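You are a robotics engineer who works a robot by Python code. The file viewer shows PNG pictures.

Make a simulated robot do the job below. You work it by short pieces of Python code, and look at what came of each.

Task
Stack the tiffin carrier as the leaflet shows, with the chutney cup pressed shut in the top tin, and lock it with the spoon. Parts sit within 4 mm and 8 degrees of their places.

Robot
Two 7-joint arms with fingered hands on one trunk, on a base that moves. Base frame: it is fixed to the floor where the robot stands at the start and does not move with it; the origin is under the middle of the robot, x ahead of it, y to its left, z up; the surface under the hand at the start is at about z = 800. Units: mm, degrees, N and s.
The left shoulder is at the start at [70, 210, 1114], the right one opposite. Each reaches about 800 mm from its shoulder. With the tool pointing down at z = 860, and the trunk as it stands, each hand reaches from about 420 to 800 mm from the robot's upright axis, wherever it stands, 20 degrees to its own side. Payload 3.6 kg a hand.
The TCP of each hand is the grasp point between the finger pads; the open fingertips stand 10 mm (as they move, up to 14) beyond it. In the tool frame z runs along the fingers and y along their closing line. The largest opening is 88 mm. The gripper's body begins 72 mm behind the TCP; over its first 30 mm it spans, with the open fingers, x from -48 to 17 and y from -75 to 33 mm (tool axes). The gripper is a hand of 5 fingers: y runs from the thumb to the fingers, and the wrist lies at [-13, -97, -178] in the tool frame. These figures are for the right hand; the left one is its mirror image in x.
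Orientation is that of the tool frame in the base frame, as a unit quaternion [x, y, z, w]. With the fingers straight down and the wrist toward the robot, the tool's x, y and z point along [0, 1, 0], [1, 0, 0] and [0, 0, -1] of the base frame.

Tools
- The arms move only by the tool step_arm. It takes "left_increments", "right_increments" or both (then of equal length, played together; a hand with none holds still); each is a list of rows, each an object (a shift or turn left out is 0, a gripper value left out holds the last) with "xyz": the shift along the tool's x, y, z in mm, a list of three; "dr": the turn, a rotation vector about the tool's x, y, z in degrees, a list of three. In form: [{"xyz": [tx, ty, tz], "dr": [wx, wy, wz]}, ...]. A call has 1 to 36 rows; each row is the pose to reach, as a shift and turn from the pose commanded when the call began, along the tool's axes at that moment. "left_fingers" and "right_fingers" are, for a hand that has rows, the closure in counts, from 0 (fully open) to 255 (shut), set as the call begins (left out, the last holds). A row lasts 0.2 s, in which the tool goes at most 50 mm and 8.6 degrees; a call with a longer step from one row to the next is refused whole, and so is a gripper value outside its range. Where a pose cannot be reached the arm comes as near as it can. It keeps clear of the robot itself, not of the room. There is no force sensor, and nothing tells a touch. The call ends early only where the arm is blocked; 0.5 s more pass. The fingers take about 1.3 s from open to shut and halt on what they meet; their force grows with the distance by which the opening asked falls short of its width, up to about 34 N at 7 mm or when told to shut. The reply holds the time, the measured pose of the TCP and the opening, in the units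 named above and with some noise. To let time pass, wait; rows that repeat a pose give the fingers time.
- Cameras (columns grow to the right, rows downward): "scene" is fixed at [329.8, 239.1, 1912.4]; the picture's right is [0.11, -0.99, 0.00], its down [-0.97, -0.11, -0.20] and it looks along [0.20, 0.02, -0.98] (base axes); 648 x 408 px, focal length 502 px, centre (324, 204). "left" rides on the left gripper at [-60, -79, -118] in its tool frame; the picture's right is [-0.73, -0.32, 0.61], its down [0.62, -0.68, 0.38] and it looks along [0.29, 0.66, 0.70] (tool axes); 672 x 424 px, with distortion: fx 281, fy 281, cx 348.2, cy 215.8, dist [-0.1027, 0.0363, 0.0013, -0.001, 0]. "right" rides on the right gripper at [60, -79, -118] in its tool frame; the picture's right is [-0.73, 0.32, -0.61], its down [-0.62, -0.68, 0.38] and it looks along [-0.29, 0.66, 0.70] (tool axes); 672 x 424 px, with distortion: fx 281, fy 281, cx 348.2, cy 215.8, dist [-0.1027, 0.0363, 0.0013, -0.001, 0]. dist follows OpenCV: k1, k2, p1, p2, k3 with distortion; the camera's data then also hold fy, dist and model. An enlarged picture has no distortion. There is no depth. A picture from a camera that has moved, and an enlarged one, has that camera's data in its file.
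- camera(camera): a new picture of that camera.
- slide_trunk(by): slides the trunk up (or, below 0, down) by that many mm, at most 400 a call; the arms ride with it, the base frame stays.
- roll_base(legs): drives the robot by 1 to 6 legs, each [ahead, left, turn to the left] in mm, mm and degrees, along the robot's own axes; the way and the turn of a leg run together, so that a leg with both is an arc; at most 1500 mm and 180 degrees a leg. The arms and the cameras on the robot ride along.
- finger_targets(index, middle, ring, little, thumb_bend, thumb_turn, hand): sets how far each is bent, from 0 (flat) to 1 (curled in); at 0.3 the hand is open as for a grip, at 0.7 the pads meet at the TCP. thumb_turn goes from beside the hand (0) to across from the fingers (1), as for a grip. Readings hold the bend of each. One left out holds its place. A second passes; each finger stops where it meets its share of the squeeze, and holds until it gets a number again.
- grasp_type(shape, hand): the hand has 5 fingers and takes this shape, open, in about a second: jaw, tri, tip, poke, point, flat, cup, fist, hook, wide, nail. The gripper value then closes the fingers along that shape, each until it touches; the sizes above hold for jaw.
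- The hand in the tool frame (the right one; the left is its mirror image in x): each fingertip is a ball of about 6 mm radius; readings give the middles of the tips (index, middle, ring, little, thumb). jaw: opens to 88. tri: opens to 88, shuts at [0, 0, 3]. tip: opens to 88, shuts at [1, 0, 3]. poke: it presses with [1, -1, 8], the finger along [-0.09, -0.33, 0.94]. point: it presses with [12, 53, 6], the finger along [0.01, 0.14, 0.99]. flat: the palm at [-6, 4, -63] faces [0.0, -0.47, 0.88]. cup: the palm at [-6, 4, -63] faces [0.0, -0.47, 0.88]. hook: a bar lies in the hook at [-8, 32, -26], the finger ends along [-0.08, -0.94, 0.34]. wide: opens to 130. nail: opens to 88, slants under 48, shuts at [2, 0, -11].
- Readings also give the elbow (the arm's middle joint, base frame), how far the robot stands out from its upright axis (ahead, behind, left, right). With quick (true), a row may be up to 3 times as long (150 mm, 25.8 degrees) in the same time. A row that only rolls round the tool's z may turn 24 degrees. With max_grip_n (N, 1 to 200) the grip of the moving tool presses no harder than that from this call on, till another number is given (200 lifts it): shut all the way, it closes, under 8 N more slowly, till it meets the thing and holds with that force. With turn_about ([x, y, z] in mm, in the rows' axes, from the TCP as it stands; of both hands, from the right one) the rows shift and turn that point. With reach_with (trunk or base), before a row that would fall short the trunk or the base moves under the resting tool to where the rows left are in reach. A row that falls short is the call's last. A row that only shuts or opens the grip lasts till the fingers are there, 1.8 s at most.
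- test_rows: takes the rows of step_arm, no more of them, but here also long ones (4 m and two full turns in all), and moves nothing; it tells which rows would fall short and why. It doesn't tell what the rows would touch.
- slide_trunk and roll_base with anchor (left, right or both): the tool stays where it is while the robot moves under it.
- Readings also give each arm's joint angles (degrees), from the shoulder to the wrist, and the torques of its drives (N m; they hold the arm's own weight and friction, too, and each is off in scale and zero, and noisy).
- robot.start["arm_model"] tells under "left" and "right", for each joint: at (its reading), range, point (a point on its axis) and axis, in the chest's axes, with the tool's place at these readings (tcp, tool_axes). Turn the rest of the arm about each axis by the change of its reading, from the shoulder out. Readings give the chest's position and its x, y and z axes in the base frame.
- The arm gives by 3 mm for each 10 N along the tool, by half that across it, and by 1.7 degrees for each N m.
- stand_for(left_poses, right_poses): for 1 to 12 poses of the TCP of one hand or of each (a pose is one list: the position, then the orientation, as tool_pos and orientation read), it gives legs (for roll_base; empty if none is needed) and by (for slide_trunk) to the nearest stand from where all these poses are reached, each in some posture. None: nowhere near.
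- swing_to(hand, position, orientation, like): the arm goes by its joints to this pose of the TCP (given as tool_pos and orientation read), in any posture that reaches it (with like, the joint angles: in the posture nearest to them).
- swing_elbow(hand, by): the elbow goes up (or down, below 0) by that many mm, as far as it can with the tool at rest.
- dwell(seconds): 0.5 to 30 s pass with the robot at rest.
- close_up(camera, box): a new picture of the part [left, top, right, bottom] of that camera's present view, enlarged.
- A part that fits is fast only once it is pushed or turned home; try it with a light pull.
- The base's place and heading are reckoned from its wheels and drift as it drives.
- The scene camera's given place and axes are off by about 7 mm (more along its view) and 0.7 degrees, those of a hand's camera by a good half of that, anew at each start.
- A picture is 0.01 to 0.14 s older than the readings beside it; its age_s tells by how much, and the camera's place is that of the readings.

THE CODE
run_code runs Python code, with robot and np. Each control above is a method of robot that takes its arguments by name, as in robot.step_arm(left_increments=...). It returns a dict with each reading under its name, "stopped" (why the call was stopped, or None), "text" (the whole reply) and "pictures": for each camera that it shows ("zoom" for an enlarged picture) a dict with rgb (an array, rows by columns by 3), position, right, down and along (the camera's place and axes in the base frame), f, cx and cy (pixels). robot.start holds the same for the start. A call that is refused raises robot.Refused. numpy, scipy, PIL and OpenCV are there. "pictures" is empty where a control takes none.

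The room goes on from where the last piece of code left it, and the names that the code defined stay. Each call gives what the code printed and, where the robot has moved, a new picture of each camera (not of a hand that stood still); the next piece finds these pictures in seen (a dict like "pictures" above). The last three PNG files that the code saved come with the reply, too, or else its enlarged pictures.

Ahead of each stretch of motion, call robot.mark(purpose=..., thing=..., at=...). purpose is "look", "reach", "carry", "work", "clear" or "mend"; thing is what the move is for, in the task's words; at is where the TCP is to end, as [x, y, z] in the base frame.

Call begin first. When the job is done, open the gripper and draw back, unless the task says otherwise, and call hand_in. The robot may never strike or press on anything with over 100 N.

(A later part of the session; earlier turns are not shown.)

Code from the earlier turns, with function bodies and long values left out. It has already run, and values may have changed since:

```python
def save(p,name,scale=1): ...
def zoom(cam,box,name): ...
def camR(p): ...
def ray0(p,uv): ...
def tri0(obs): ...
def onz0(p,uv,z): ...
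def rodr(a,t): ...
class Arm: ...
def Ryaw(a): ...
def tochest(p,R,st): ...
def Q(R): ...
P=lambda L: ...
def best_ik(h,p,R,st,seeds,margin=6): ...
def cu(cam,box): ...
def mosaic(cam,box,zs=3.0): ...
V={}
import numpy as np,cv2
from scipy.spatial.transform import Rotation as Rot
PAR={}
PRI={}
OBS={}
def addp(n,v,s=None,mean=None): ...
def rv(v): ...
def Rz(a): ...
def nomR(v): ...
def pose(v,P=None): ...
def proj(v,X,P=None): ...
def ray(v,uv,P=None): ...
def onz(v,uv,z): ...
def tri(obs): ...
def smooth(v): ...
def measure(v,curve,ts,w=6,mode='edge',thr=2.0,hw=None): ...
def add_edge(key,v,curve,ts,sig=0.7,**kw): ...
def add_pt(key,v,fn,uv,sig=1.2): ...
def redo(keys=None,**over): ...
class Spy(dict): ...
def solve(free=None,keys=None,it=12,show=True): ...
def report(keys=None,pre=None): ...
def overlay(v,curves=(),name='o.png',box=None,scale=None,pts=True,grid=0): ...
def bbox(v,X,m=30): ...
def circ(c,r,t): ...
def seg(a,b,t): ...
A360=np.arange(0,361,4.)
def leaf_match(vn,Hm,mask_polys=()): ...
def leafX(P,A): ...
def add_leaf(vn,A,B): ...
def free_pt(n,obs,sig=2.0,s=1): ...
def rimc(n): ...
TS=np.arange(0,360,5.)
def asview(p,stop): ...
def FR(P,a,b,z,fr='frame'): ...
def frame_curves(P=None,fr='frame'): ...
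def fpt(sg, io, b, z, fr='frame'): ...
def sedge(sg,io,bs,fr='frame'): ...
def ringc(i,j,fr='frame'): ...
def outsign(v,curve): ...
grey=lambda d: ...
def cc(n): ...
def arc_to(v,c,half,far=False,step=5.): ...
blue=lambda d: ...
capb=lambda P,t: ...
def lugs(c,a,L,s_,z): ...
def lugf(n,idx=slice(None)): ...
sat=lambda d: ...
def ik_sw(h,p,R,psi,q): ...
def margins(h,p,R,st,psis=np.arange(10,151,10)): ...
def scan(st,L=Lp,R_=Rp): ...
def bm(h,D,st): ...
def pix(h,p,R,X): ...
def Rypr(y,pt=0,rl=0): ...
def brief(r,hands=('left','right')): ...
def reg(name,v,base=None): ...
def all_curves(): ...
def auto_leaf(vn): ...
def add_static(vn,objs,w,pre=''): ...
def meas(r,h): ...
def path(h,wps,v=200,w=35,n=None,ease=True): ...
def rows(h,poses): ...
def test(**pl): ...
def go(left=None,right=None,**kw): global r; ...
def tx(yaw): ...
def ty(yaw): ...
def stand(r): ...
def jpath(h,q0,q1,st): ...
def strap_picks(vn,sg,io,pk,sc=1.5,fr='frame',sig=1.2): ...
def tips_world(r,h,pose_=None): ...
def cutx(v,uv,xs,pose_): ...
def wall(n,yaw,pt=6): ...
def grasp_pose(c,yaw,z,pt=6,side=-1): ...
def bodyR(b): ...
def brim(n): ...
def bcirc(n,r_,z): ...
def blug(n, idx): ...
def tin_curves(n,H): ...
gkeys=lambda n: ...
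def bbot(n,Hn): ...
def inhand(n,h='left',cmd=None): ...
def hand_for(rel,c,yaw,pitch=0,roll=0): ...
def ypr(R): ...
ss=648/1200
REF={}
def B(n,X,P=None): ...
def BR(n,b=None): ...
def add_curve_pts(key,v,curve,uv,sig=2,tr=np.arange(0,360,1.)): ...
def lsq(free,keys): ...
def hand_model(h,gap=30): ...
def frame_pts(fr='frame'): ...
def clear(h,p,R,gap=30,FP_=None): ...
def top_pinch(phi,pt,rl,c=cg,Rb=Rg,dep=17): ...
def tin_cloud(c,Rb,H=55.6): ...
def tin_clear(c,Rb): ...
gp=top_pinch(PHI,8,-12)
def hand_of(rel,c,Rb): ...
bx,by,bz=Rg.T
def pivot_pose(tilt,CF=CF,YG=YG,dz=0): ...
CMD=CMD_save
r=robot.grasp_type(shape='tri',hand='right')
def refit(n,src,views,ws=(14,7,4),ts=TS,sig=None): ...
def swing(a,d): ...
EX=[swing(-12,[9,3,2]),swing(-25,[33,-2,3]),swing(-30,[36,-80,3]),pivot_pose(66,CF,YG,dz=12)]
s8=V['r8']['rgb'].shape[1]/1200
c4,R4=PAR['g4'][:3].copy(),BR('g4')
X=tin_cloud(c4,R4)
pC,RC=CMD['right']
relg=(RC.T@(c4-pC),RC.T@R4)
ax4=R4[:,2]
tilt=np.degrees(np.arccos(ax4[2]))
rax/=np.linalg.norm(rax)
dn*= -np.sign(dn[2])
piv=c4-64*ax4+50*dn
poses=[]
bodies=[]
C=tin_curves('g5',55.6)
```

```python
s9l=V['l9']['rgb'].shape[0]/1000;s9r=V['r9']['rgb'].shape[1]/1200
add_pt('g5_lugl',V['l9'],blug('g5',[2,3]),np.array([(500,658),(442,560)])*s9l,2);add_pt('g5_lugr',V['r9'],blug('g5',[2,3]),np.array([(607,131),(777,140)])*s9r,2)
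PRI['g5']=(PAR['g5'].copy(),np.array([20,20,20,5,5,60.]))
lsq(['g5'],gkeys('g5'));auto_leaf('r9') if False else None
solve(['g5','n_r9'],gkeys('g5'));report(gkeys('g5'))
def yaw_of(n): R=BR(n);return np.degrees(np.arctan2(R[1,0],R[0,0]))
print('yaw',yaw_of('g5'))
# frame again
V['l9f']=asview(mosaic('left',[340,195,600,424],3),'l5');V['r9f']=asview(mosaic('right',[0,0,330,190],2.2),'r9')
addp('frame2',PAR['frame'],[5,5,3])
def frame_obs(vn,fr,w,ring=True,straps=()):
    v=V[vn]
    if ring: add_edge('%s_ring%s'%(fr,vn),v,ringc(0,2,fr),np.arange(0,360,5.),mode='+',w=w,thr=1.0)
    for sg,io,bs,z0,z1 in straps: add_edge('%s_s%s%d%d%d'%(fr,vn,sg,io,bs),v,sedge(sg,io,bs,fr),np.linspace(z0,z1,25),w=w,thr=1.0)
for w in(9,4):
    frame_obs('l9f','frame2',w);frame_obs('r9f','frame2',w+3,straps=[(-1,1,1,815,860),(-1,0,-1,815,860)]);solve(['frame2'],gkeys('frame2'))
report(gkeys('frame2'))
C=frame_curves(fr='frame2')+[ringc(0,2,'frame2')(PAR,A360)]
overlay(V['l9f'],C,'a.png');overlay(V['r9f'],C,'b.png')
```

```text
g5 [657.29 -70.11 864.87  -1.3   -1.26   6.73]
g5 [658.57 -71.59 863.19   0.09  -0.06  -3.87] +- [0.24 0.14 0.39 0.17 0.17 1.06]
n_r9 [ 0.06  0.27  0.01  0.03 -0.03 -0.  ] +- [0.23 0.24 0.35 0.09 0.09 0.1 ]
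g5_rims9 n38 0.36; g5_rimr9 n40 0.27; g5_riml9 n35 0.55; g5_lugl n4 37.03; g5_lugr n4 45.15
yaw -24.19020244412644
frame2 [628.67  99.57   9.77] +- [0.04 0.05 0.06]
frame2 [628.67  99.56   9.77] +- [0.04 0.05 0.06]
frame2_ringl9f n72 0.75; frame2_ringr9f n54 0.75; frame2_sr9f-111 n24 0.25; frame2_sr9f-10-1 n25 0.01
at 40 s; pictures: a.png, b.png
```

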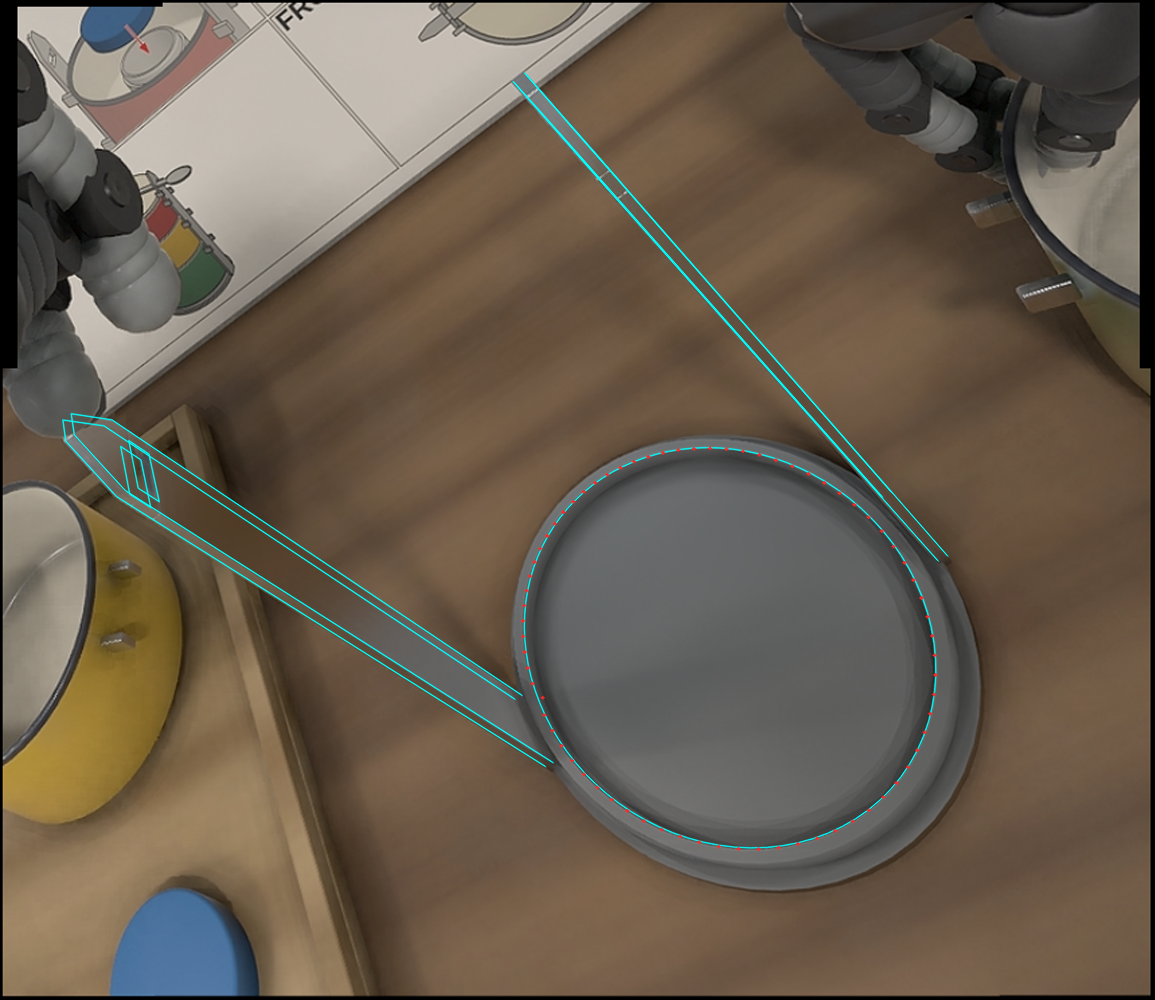

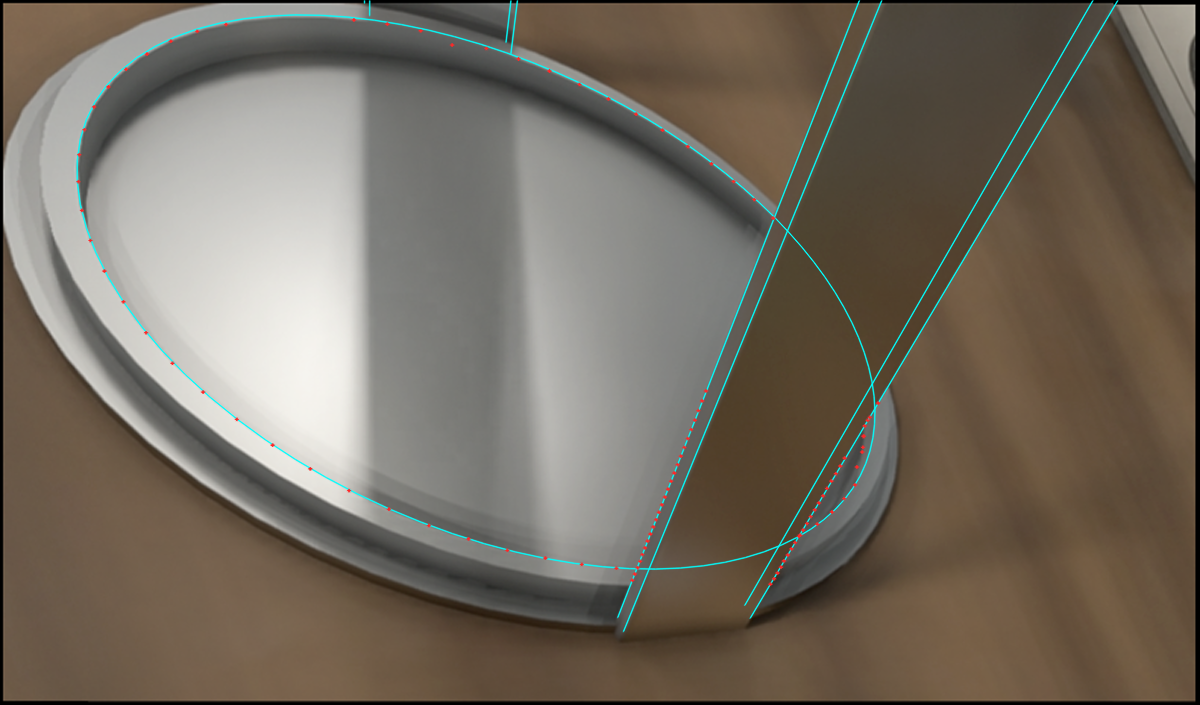

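```python
def fit_yaw(n):
    ks=[k for k in gkeys(n) if 'lug' in k];R=BR(n).copy();c=PAR[n][:3].copy();best=None
    for a in np.arange(-30,30,.25):
        REF[n]=R@Rz(a);PAR[n][3:]=0;e=sum((OBS[k]['res'](PAR)**2).sum() for k in ks)
        if best is None or e<best[0]:best=(e,a)
    REF[n]=R@Rz(best[1]);PRI[n]=(PAR[n].copy(),PRI[n][1]);redo(gkeys(n))
fit_yaw('g5');solve(['g5','n_r9'],gkeys('g5'));report(gkeys('g5'));y5=yaw_of('g5');c5=PAR['g5'][:3].copy();print(y5)
zr=c5[2];pC,RC=CMD['right']
pin=(np.r_[c5[:2],zr-20],Ryaw(y5))
robot.mark(purpose='mend',thing='green tin',at=[float(x) for x in pin[0]])
PL=path('right',[(pC+[0,0,30],RC),(np.r_[c5[:2],zr+14],Ryaw(y5+8))],v=90,w=35)
print([clear('right',*p) for p in PL]);test(right=PL+[pin])
```

```text
g5 [658.98 -71.86 862.55   0.18   0.03   0.1 ] +- [0.19 0.08 0.31 0.16 0.17 0.27]
n_r9 [ 0.34  0.17 -0.4   0.05 -0.03 -0.01] +- [0.21 0.23 0.33 0.09 0.09 0.1 ]
g5_rims9 n37 0.33; g5_rimr9 n38 0.28; g5_riml9 n36 0.51; g5_lugl n4 0.74; g5_lugr n4 0.70
-7.837760536781488
[(67, 46, 144), (67, 57, 151), (68, 65, 157), (65, 66, 162), (63, 66, 167), (61, 66, 173), (59, 66, 179), (57, 66, 185), (55, 66, 189), (54, 66, 191)]
every row is in reach
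right fingertips at the last pose, as now bent (base frame): [[662.0, -65.0, 841.0], [661.0, -81.0, 840.0], [651.0, -93.0, 898.0], [649.0, -103.0, 902.0], [654.0, -71.0, 841.0]]
at 40 s; pictures: scene
```

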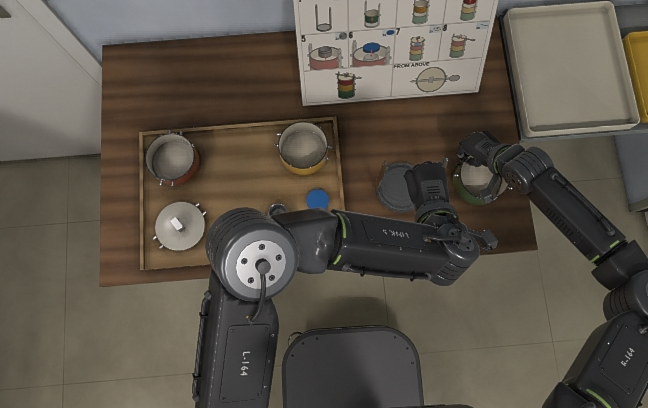

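```python
go(right=[CMD['right']],right_fingers=175)
PL=path('right',[(pC+[0,0,40],RC),(np.r_[c5[:2],zr+20],Ryaw(y5))],v=90,w=35)
go(right=PL,right_fingers=70)
reg('r10',mosaic('right',[200,120,460,424],2.5));V['l10']=asview(mosaic('left',[470,90,672,330],3),'l5');V['s10']=asview(cu('scene',[440,120,560,210]),'s0')
T=list(tips_world(r,'right')[[0,1,4]])
overlay(V['l10'],T+tin_curves('g5',55.6),'a.png',grid=50);overlay(V['r10'],T+tin_curves('g5',55.6),'b.png',grid=50);overlay(V['s10'],T,'c.png',grid=50)
```

```text
t 41.1 stopped None
right [698.0, -35.5, 848.4] ypr [42.22 -0.47 -3.05] gap 28.7 q [58.8, 52.8, -75.9, 84.0, 70.3, -39.4, -1.4] 
   tq [9.79, 5.8, 5.2, 0.0, -0.17, 0.55, 0.24] tips [[6.7, 20.1, 3.2], [-7.8, 18.7, 2.8], [-21.1, -5.6, -47.5], [-30.6, -7.1, -53.0], [-0.3, -20.0, 1.1]] bend [0.58, 0.58, 0.96, 0.97, 0.57, 1.0]
robot [68.0, 121.8, 9.6] chest [73.1, 121.8, 1203.1]
   err right [-0.87  0.18  1.08] [-0.04 -0.32 -0.06]
t 44.0 stopped None
right [658.3, -72.1, 883.7] ypr [-7.87 -0.32  0.02] gap 61.1 q [54.1, 58.7, -70.3, 105.9, 34.0, -68.8, 71.6] 
   tq [8.6, 6.85, 4.82, 0.62, -0.46, 0.25, 0.15] tips [[7.1, 37.6, 2.1], [-8.5, 36.9, 2.5], [-20.9, -6.5, -46.1], [-30.6, -7.1, -53.0], [-0.5, -38.2, 2.2]] bend [0.41, 0.42, 0.95, 0.96, 0.42, 0.99]
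robot [68.0, 121.8, 9.6] chest [72.9, 121.8, 1203.2]
   err right [-0.68 -0.24  1.15] [-0.02 -0.32 -0.03]
at 44 s; pictures: scene, right, a.png, b.png, c.png
```

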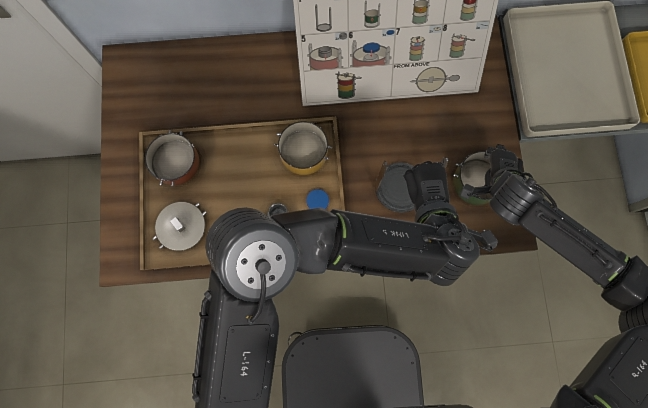

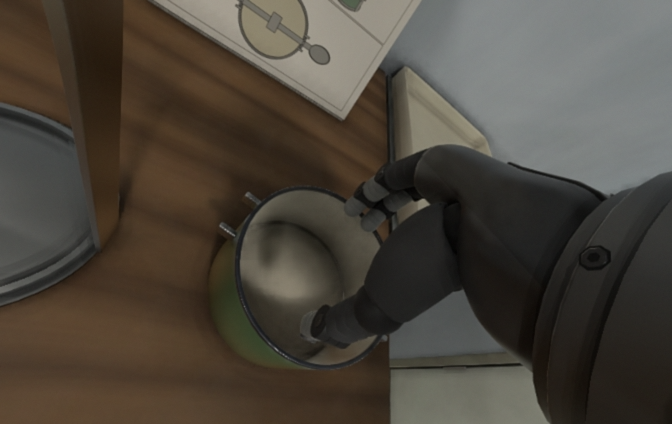

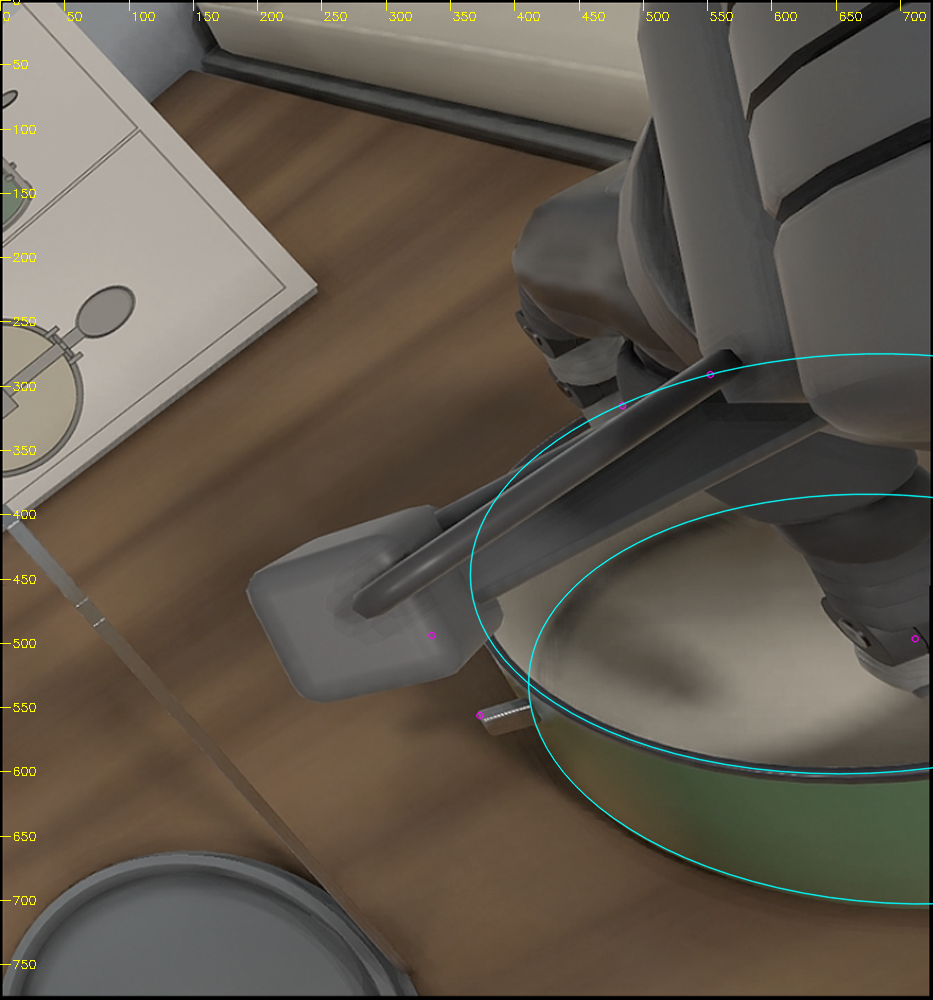

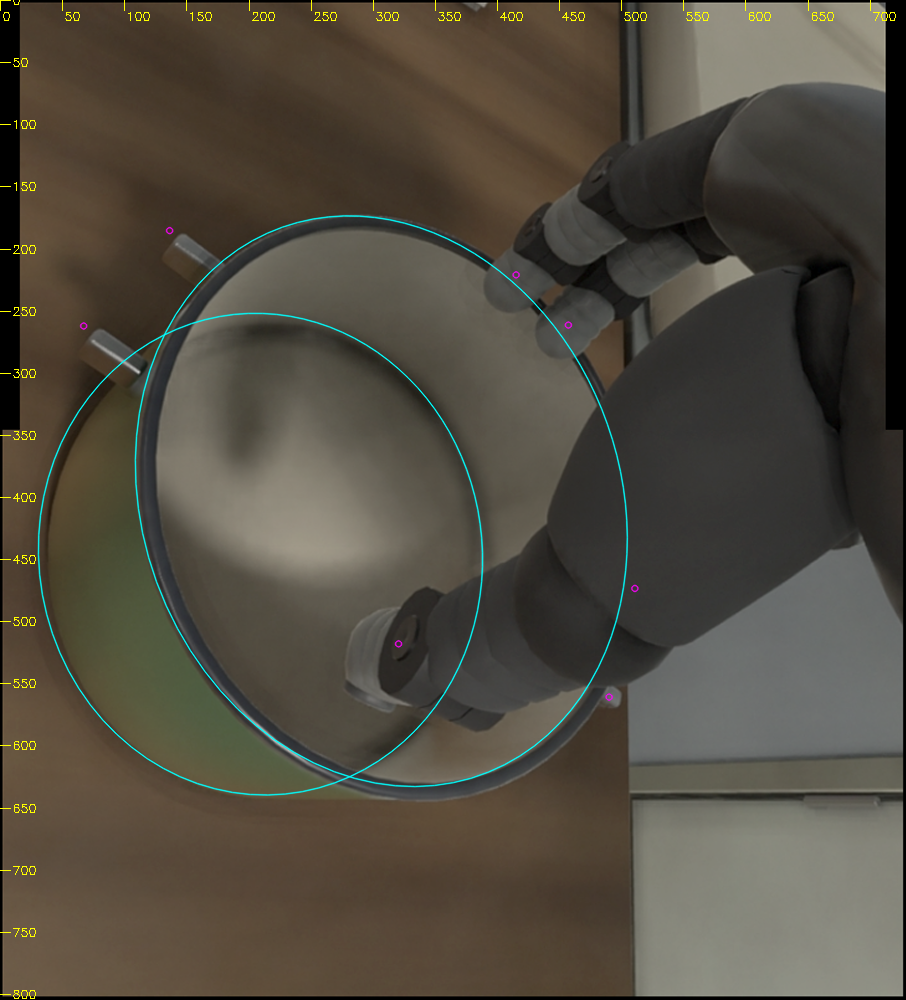

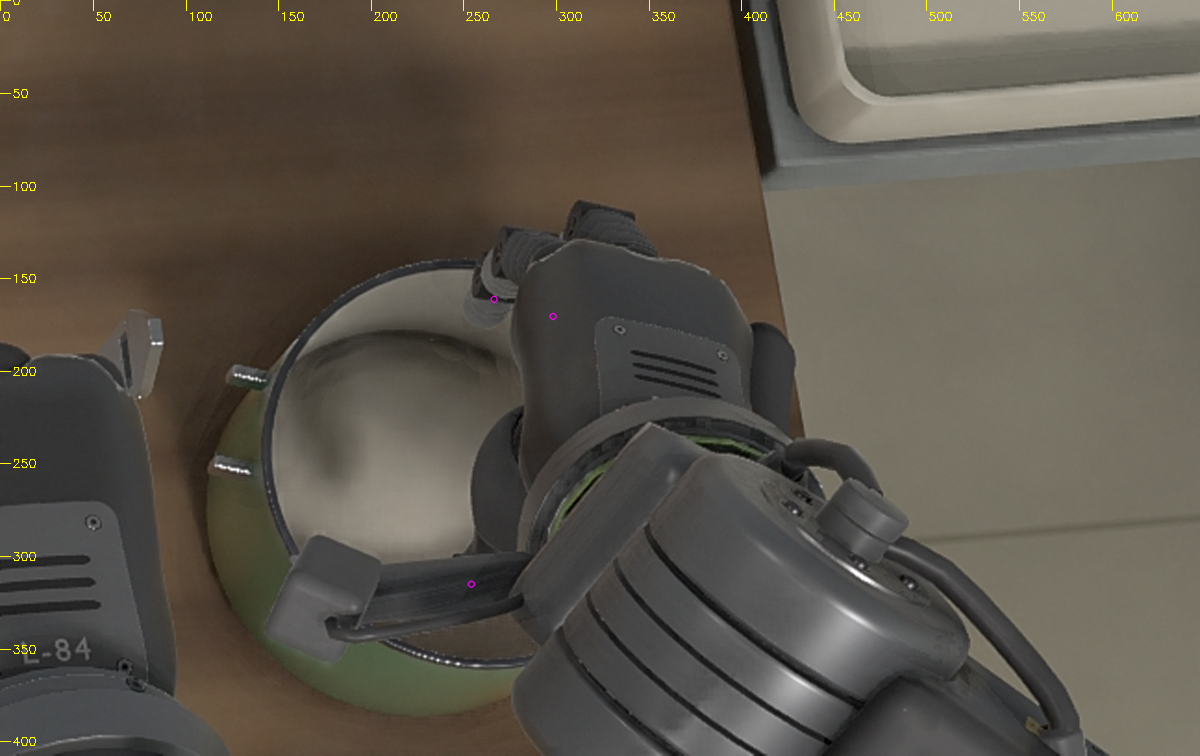

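```python
refit('g6','g5',['r10','l10','s10'],ws=(14,6,4));solve(['g6','n_r10'],gkeys('g6'))
sR=V['r10']['rgb'].shape[0]/1000;sL=V['l10']['rgb'].shape[0]/1000
pM,RM=CMD['right'];pM=(pM+meas(r,'right')[0])/2
for nm,a,b,c in(('index PIP',(599,175),(499,245),(540,343)),('index DIP',(533,237),(478,283),(572,391)),('index tip',(511,286),(486,308),None),('thumb IP',(406,637),None,(853,632))):
    ob=[(V['r10'],np.array(a)*sR)]+([(V['s10'],np.array(b)*ss)] if b else [])+([(V['l10'],np.array(c)*sL)] if c else [])
    X,e=tri(ob);print(nm,RM.T@(X-pM),e)
print('middle PIP',cutx(V['s10'],np.array((573,220))*ss,(-4,-2,0,2),(pM,RM)))
print('middle tip',cutx(V['r10'],np.array((562,333))*sR,(-8.5,),(pM,RM)))
# same joints at bend 0.57, from the earlier stop
p6=(gp[0]+28*bz+[-.5,-1.2,0],gp[1]);s6=V['l6']['rgb'].shape[0]/1000;s6r=V['r6']['rgb'].shape[0]/1000
for nm,a,b in(('index PIP',(697,340),(141,74)),('index DIP',(633,404),(148,152)),('index tip',(618,457),(168,187)),('middle tip',(665,494),(180,160)),('thumb IP',(581,630),(403,187)),('thumb tip',(570,625),(350,220))):
    X,e=tri([(V['r6'],np.array(a)*s6r),(V['l6'],np.array(b)*s6)]);print(nm,p6[1].T@(X-p6[0]),e)
print('middle PIP .57',cutx(V['l6'],np.array((113,40))*s6,(-4,-2,0,2),p6),'middle DIP',cutx(V['l6'],np.array((130,128))*s6,(-4,-2,0),p6))
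```

```text
g6_rimr10 n52 1.34; g6_riml10 n9 2.89; g6_rims10 n24 1.39
g6 [659.44 -74.17 861.95  -0.93   0.98   0.25]
g6 [659.54 -73.68 861.55  -0.46   0.08   1.53] +- [0.18 0.18 0.39 0.22 0.19 4.05]
n_r10 [ 0.46  0.56 -0.23  0.    0.02  0.03] +- [0.29 0.29 0.41 0.09 0.09 0.1 ]
index PIP [ 15.22  39.78 -26.82] [1.28, 0.83, 1.21]
index DIP [ 14.38  35.75 -10.34] [1.03, 0.64, 0.44]
index tip [ 8.16 34.95  2.96] [0.4, 0.4]
thumb IP [  8.85 -43.92 -15.42] [0.41, 0.41]
middle PIP [array([ -4. ,  55.9, -16.1]), array([ -2. ,  52.8, -23.6]), array([  0. ,  49.6, -31.1]), array([  2. ,  46.5, -38.6])]
middle tip [array([-8.5, 37.1,  5.9])]
index PIP [ 17.45  32.24 -27.5 ] [0.14, 0.14]
index DIP [15.51 27.13 -6.45] [0.4, 0.4]
index tip [ 8.85 21.6   5.16] [0.14, 0.14]
middle tip [-5.78 21.31  5.1 ] [0.75, 0.75]
thumb IP [  8.78 -28.43 -11.73] [0.29, 0.29]
thumb tip [  3.48 -20.52   3.91] [0.0, 0.0]
middle PIP .57 [array([ -4. ,  42.7, -23.6]), array([ -2. ,  42.4, -24.6]), array([  0. ,  42.2, -25.6]), array([  2. ,  41.9, -26.6])] middle DIP [array([-4. , 34.5, -0.5]), array([-2. , 34.3, -1.7]), array([ 0. , 34.1, -2.8])]
at 44 s; pictures: none, as the robot has not moved
```

```python
c6=PAR['g6'][:3].copy();y6=y5+0.0
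# lugs for the turn
add_pt('g6_lugr',V['r10'],blug('g6',[2,3]),np.array([(92,335),(176,239)])*sR,1.5);add_pt('g6_lugs',V['s10'],blug('g6',[2,3]),np.array([(211,463),(229,373)])*ss,1.5)
solve(['g6','n_r10'],gkeys('g6'));y6=yaw_of('g6');c6=PAR['g6'][:3].copy();print(y6);report(gkeys('g6'))
pin=(np.r_[c6[:2],848.5]+[0.5,0.2,0],Ryaw(y6))
robot.mark(purpose='mend',thing='green tin',at=[float(x) for x in pin[0]])
go(right=path('right',[pin],n=4),right_fingers=105)
r=robot.finger_targets(index=0.30,middle=0.41,thumb_bend=0.30,hand='right');brief(r,['right'])
```

```text
g6 [659.33 -73.14 861.91  -0.6   -0.04   0.39] +- [0.18 0.13 0.37 0.21 0.17 0.25]
n_r10 [ 0.47  0.79 -0.5  -0.01 -0.01  0.05] +- [0.28 0.28 0.4  0.09 0.09 0.1 ]
-7.451549786584349
g6_rimr10 n52 0.28; g6_riml10 n9 1.04; g6_rims10 n24 0.79; g6_lugr n4 0.67; g6_lugs n4 3.18
t 45.2 stopped None
right [658.8, -73.1, 849.2] ypr [-7.54  0.01  0.16] gap 50.5 q [50.9, 57.0, -71.2, 102.2, 30.9, -64.7, 72.4] 
   tq [8.41, 5.72, 5.28, 0.56, -0.57, 0.24, 0.28] tips [[7.2, 32.0, 2.7], [-7.1, 32.2, 3.0], [-20.9, -6.5, -46.1], [-31.4, -6.8, -52.0], [0.2, -32.1, 2.1]] bend [0.47, 0.47, 0.95, 0.96, 0.47, 1.0]
robot [68.0, 121.8, 9.6] chest [72.9, 121.8, 1203.2]
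   err right [-1.03 -0.16  0.7 ] [ 0.16 -0.01 -0.09]
t 46.4 stopped None
right [658.4, -74.1, 849.3] ypr [-7.54 -0.25 -0.06] gap 72.6 q [50.9, 56.9, -71.2, 102.2, 30.7, -64.7, 72.5] 
   tq [7.42, 6.07, 4.62, 0.91, -0.26, 0.01, 0.21] tips [[5.3, 41.7, 4.0], [-9.4, 35.0, 3.1], [-20.9, -6.5, -46.1], [-31.4, -6.8, -52.0], [-4.7, -44.0, 2.9]] bend [0.36, 0.44, 0.95, 0.96, 0.34, 1.0]
robot [68.0, 121.8, 9.6] chest [72.9, 121.8, 1203.2]
at 46 s; pictures: scene, right
```

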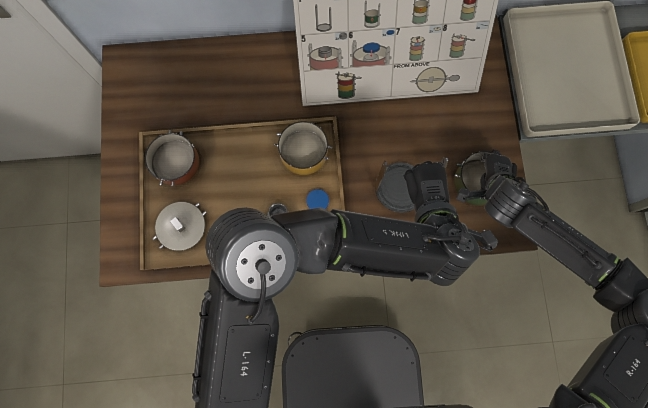

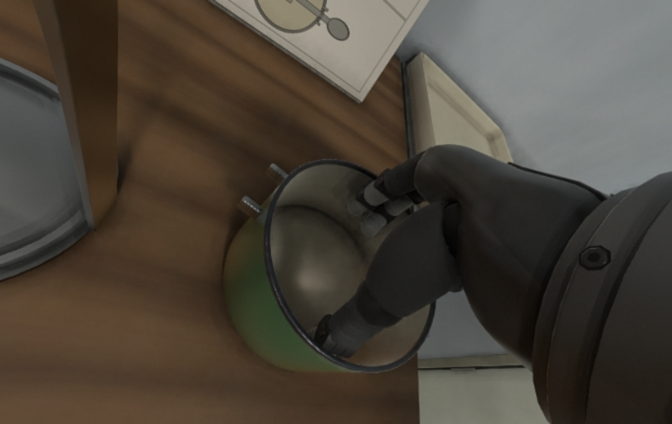

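```python
def held_fit(n,src,hand='right',others=(),box=None,ws=(14,6,4),sig=None):
    vn=hand[0]+'_'+n;reg(vn,mosaic(hand,box or ([200,130,460,400] if hand=='right' else [240,130,500,400]),2.5))
    refit(n,src,[vn]+list(others),ws=ws,sig=sig);return vn
def tilt_of(n):
    R=BR(n);return Rot.from_matrix(R).as_euler('ZYX',degrees=True)
vn=held_fit('g7','g6');print(PAR['g7'][:3],tilt_of('g7'))
robot.mark(purpose='mend',thing='green tin',at=[float(x) for x in pin[0]+[0,0,15]])
go(right=path('right',[(pin[0]+[0,0,15],pin[1])],n=2))
vn=held_fit('g8',(PAR['g7'][:3]+[0,0,15],BR('g7')));print(PAR['g8'][:3],tilt_of('g8'))
overlay(V[vn],tin_curves('g8',55.6),'a.png')
```

```text
g7_rimr_g7 n52 0.33
g7 [660.05 -75.63 863.86   0.35   0.85  -0.01]
[660.05 -75.63 863.86] [-7.46  0.78 -0.08]
t 47.4 stopped None
right [658.6, -73.6, 863.9] ypr [-7.54 -0.08  0.09] gap 76.0 q [51.9, 57.7, -70.3, 103.8, 32.4, -66.5, 71.6] 
   tq [9.05, 5.53, 5.66, 0.38, -0.57, 0.18, 0.17] tips [[5.0, 42.7, 4.5], [-8.5, 34.1, 3.0], [-20.9, -6.5, -46.1], [-31.4, -6.8, -52.0], [-4.7, -48.4, 1.4]] bend [0.35, 0.45, 0.95, 0.96, 0.34, 1.0]
robot [68.0, 121.8, 9.6] chest [73.1, 121.7, 1203.2]
   err right [-1.23 -0.66  0.4 ] [ 0.08 -0.09 -0.09]
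g8_rimr_g8 n52 0.43
g8 [657.32 -74.4  875.8    0.9    3.94   0.  ]
[657.32 -74.4  875.8 ] [-7.43  4.81  0.31]
at 47 s; pictures: scene, right, a.png
```

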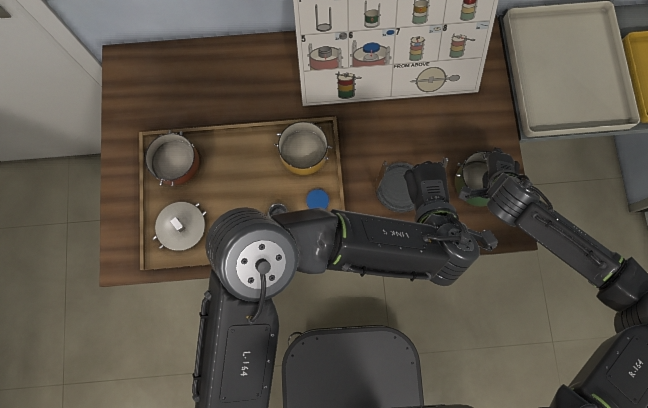

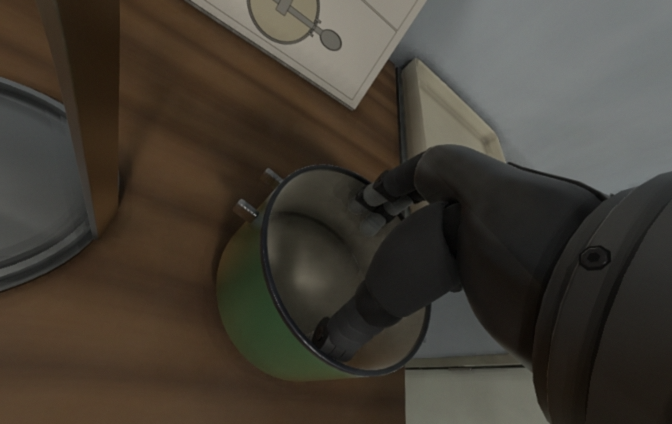

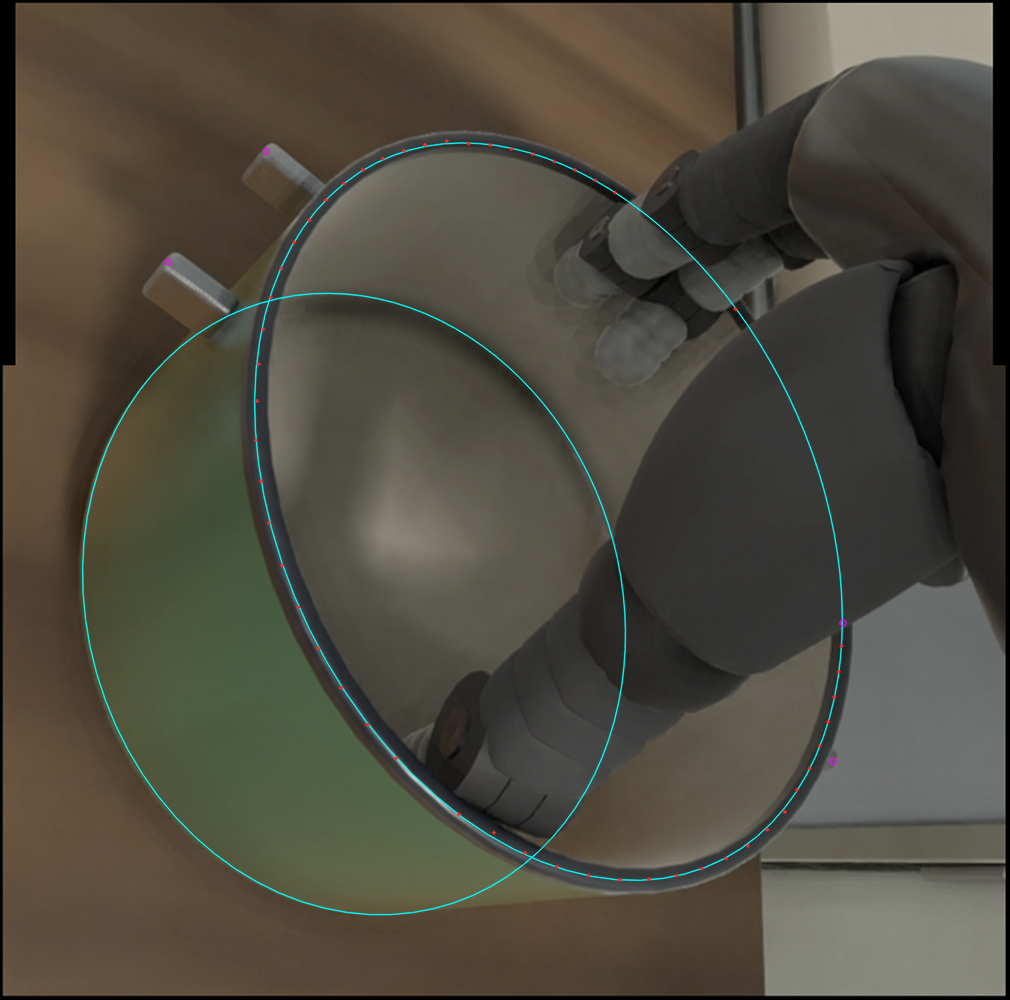

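```python
r=robot.dwell(seconds=2);brief(r,['right'])
vn=held_fit('g9','g8');print(PAR['g9'][:3],tilt_of('g9'),tin_clear(PAR['g9'][:3],BR('g9')))
overlay(V[vn],tin_curves('g9',55.6),'a.png')
```

```text
t 49.4 stopped None
right [658.6, -73.5, 863.9] ypr [-7.54  0.    0.  ] gap 76.0 q [51.9, 57.7, -70.4, 103.8, 32.4, -66.5, 71.6] 
   tq [9.13, 6.31, 5.36, 1.01, -0.63, 0.21, 0.24] tips [[5.0, 42.7, 4.5], [-8.5, 34.1, 3.0], [-20.9, -6.5, -46.1], [-31.4, -6.8, -52.0], [-4.7, -48.4, 1.4]] bend [0.35, 0.45, 0.95, 0.96, 0.34, 1.0]
robot [68.0, 121.8, 9.6] chest [73.1, 121.7, 1203.2]
g9_rimr_g9 n51 0.42
g9 [657.38 -74.36 875.77   0.05  -0.     0.02]
[657.38 -74.36 875.77] [-7.41  4.81  0.36] (np.float64(168.8), np.float64(52.0), np.float64(807.8), None)
at 49 s; pictures: scene, a.png
```

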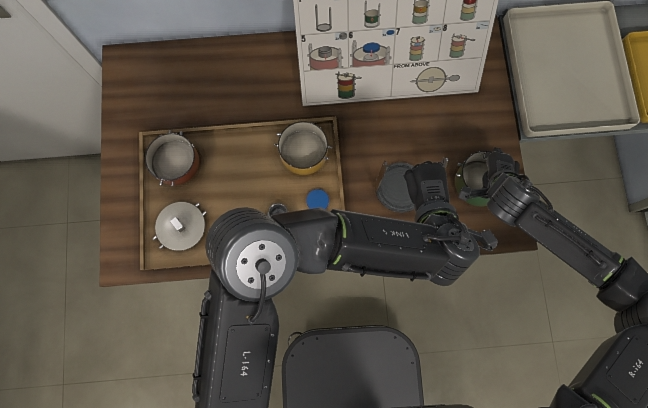

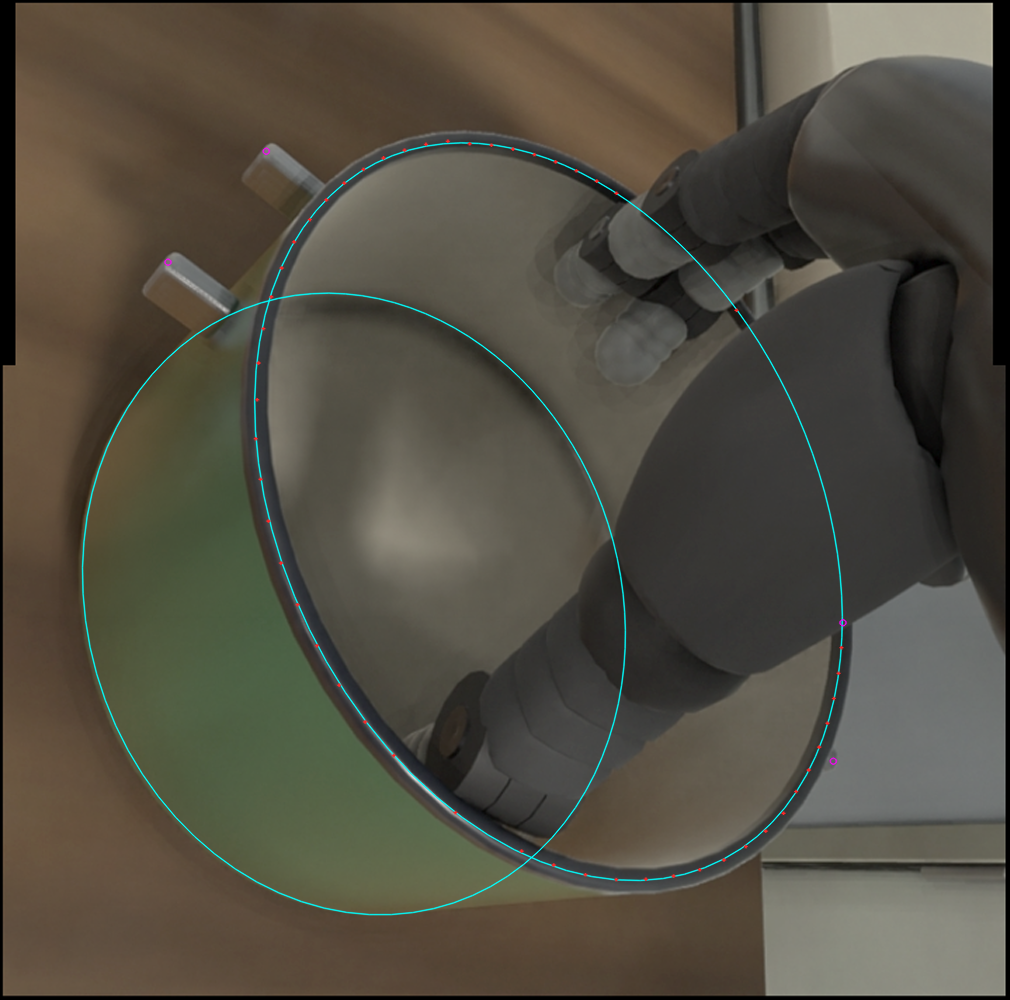

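```python
def inhand(n,h): p,R=CMD[h];return R.T@(PAR[n][:3]-p),R.T@BR(n)
add_pt('g9_lug',V[vn],blug('g9',[2,3]),np.array([(174,256),(272,146)])*V[vn]['rgb'].shape[0]/1000,1.5);solve(['g9'],gkeys('g9'));report(gkeys('g9'));print(tilt_of('g9'))
rel=inhand('g9','right');fc=PAR['frame2'][:2].copy();yf=PAR['frame2'][2]
FP=frame_pts('frame2')
H=lambda c,y:hand_of(rel,c,Rz(y))
PR=path('right',[H([657,-72,1000],-3),H([652,-45,1082],3),H([*fc,1076],yf)],v=140,w=25)
obsL=(np.array([605,320,1030.]),Rypr(-32,20,-15))
u,t=pix('left',*obsL,np.vstack([circ([*fc,z],60,np.arange(0,360,45.)) for z in(803,1075)]));print(u.min(0),u.max(0),t)
PL=path('left',[([585,200,1075],Rypr(-8,20,-6)),obsL],v=200)
print(len(PR),len(PL))
for i,p in enumerate(PR):
    l=PL[min(i,len(PL)-1)];A=hand_model('left');Bm=hand_model('right');d=np.linalg.norm((A[:,:3]@l[1].T+l[0])[:,None]-(Bm[:,:3]@p[1].T+p[0])[None],axis=2)-A[:,3][:,None]-Bm[:,3][None]
    print(i,round(d.min()),clear('right',*p,gap=75),clear('left',*l),[float(x) for x in tin_clear(p[0]+p[1]@rel[0],p[1]@rel[1])[:3]])
dn=[H([*fc,z],yf) for z in(1000,930,865)];print([clear('right',*p,gap=75) for p in dn])
test(right=PR+dn,left=PL+[PL[-1]]*(len(PR)+3-len(PL)))
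```

```text
g9 [657.38 -74.38 875.77  -0.06  -0.02  -1.15] +- [0.06 0.07 0.1  0.13 0.13 0.26]
g9_rimr_g9 n51 0.39; g9_lug n4 1.12
[-8.59  4.78  0.25]
[408.7    0.48] [579.51 283.64] [ 489.95  359.56 1124.68]
15 9
0 87 (41, 67, 179) (72, 248, 333) [168.6, 51.8, 822.7]
1 112 (46, 90, 191) (66, 251, 328) [168.1, 51.3, 847.1]
2 141 (59, 116, 204) (70, 254, 322) [167.6, 50.8, 874.2]
3 171 (77, 141, 218) (76, 252, 314) [167.1, 50.3, 901.3]
4 200 (89, 166, 231) (86, 245, 302) [164.9, 48.1, 928.1]
5 229 (94, 192, 244) (99, 235, 289) [159.9, 43.3, 953.9]
6 258 (93, 217, 256) (116, 225, 275) [154.9, 44.8, 978.9]
7 279 (93, 239, 267) (132, 217, 262) [150.7, 35.9, 1000.8]
8 282 (88, 251, 273) (141, 213, 255) [136.3, 26.7, 1013.5]
9 266 (75, 254, 274) (141, 213, 255) [113.9, 16.2, 1016.5]
10 246 (64, 253, 273) (141, 213, 255) [88.3, 15.5, 1015.4]
11 227 (60, 252, 272) (141, 213, 255) [63.0, 14.0, 1014.3]
12 206 (65, 251, 270) (141, 213, 255) [39.2, 13.0, 1013.2]
13 186 (74, 250, 270) (141, 213, 255) [21.9, 12.2, 1012.4]
14 175 (79, 250, 269) (141, 213, 255) [14.3, 14.3, 1012.0]
[(27, 174, 231), (10, 104, 196), (10, 39, 164)]
every row is in reach
left fingertips at the last pose, as now bent (base frame): [[599.0, 317.0, 1030.0], [601.0, 334.0, 1029.0], [606.0, 360.0, 1073.0], [611.0, 370.0, 1074.0], [615.0, 315.0, 1040.0]]
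right fingertips at the last pose, as now bent (base frame): [[672.0, 114.0, 853.0], [666.0, 99.0, 854.0], [625.0, 79.0, 899.0], [625.0, 69.0, 905.0], [585.0, 88.0, 849.0]]
at 49 s; pictures: scene
```

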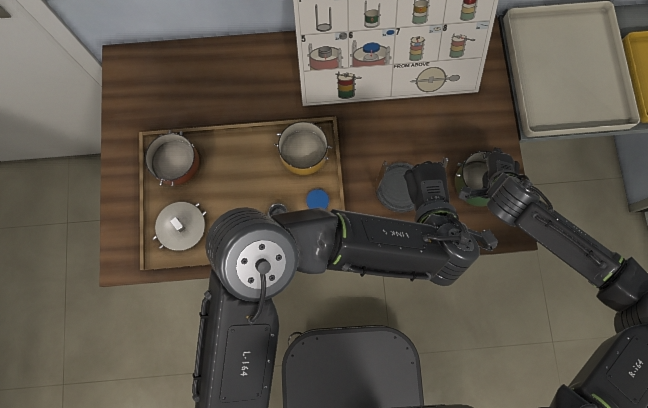

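```python
r=robot.finger_targets(index=0.275,middle=0.43,thumb_bend=0.285,hand='right');brief(r,['right'])
vn=held_fit('g10','g9');overlay(V[vn],tin_curves('g10',55.6),'a.png');print(PAR['g10'][:3],tilt_of('g10'),tin_clear(PAR['g10'][:3],BR('g10')))
```

```text
t 50.3 stopped None
right [658.6, -73.5, 863.8] ypr [-7.54  0.    0.  ] gap 77.2 q [51.9, 57.7, -70.4, 103.8, 32.4, -66.5, 71.6] 
   tq [8.56, 6.37, 5.46, 1.41, -0.7, 0.21, 0.25] tips [[5.4, 44.9, 4.4], [-9.2, 35.4, 3.1], [-20.9, -6.5, -46.1], [-31.4, -6.8, -52.0], [-5.1, -47.1, 1.3]] bend [0.35, 0.44, 0.95, 0.96, 0.33, 0.98]
robot [68.0, 121.8, 9.6] chest [73.1, 121.7, 1203.2]
g10_rimr_g10 n51 0.35
g10 [657.82 -75.29 875.52   2.46  -0.12  -0.22]
[657.82 -75.29 875.52] [-8.6   5.02  2.71] (np.float64(169.4), np.float64(52.7), np.float64(806.9), None)
at 50 s; pictures: scene, a.png
```

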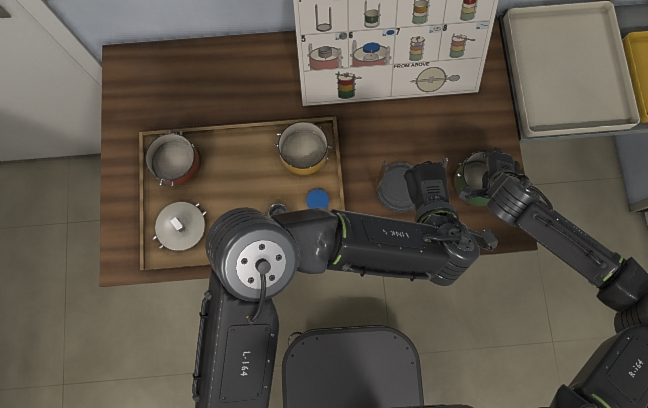

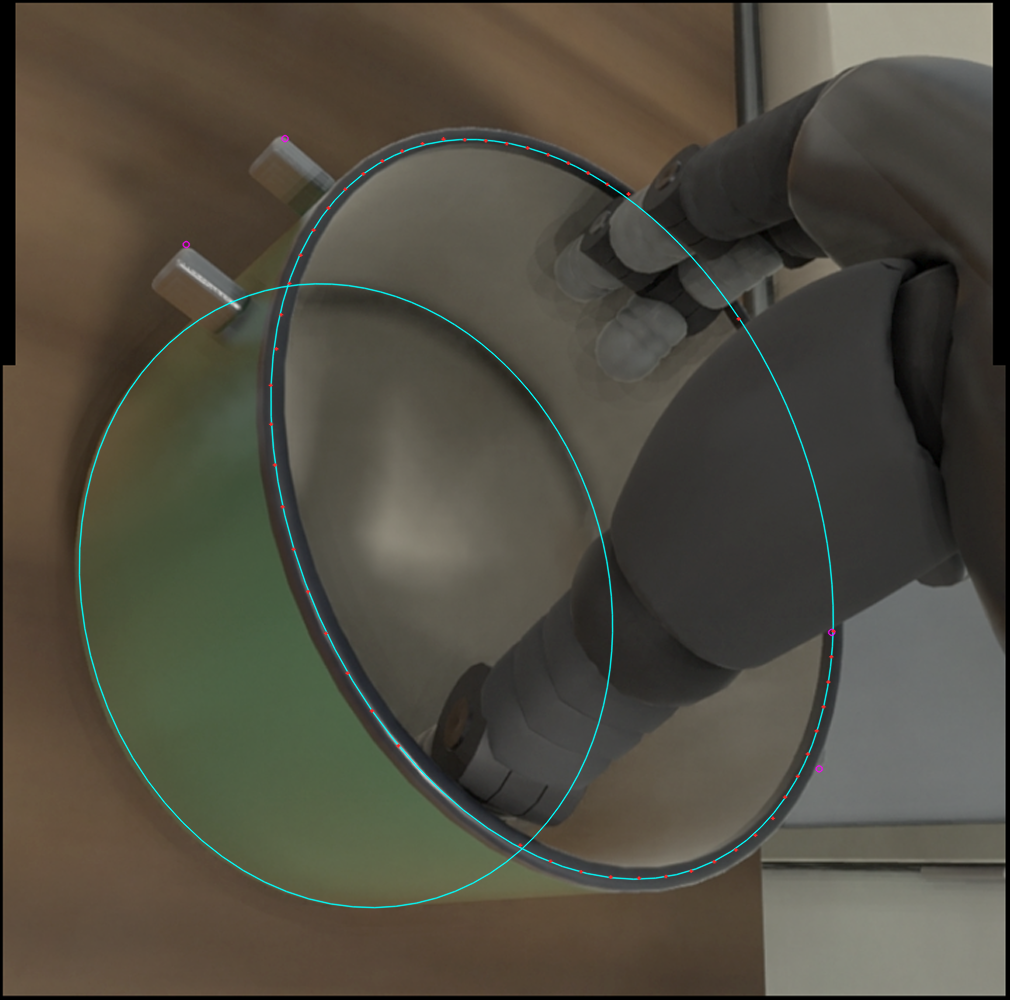

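```python
add_pt('g10_lug',V[vn],blug('g10',[2,3]),np.array([(185,249),(281,138)])*V[vn]['rgb'].shape[0]/1000,1.5);solve(['g10'],gkeys('g10'));print(tilt_of('g10'))
rel=inhand('g10','right')
PR=path('right',[H([657,-72,1000],-3),H([652,-45,1084],3),H([*fc,1078],yf)],v=120,w=22)
obsL=(np.array([605,320,1030.]),Rypr(-32,24,-15))
PL=path('left',[([585,200,1075],Rypr(-8,21,-6)),obsL],v=180)
robot.mark(purpose='carry',thing='green tin',at=[float(x) for x in PR[-1][0]])
go(left=PL,right=PR,left_fingers=105)
```

```text
g10 [657.82 -75.3  875.52   2.51  -0.16   0.39] +- [0.07 0.07 0.1  0.12 0.13 0.24]
[-7.98  4.98  2.77]
t 54.7 stopped None
left [603.8, 320.9, 1030.1] ypr [-32.09 -23.97 -14.99] gap 52.4 q [115.6, 47.3, -135.3, 104.0, 18.9, 7.3, 94.4] 
   tq [12.61, -1.9, 5.03, -1.68, 0.18, 0.07, 0.11] tips [[-7.7, 31.9, 4.7], [7.7, 30.9, 3.7], [20.5, -4.5, -46.4], [31.0, -6.5, -51.6], [0.3, -32.8, 3.0]] bend [0.46, 0.47, 0.95, 0.96, 0.46, 1.0]
right [630.0, 102.2, 1066.3] ypr [10.44 -4.78 -2.88] gap 77.6 q [108.6, 39.6, -105.5, 113.7, 59.4, -72.8, 79.8] 
   tq [10.14, -0.48, 5.49, -2.21, -0.89, 0.14, 0.22] tips [[5.4, 44.9, 4.4], [-9.2, 35.4, 3.1], [-20.9, -6.5, -46.1], [-31.4, -6.8, -52.0], [-5.6, -48.2, 0.4]] bend [0.35, 0.44, 0.95, 0.96, 0.33, 0.97]
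robot [68.0, 121.8, 9.6] chest [72.2, 124.5, 1202.2]
   err left [-1.2  0.9  0.1] [ 0.02  0.02 -0.08]
   err right [-0.99  0.16  0.25] [-0.08  0.15 -0.11]
at 55 s; pictures: scene, right, left
```

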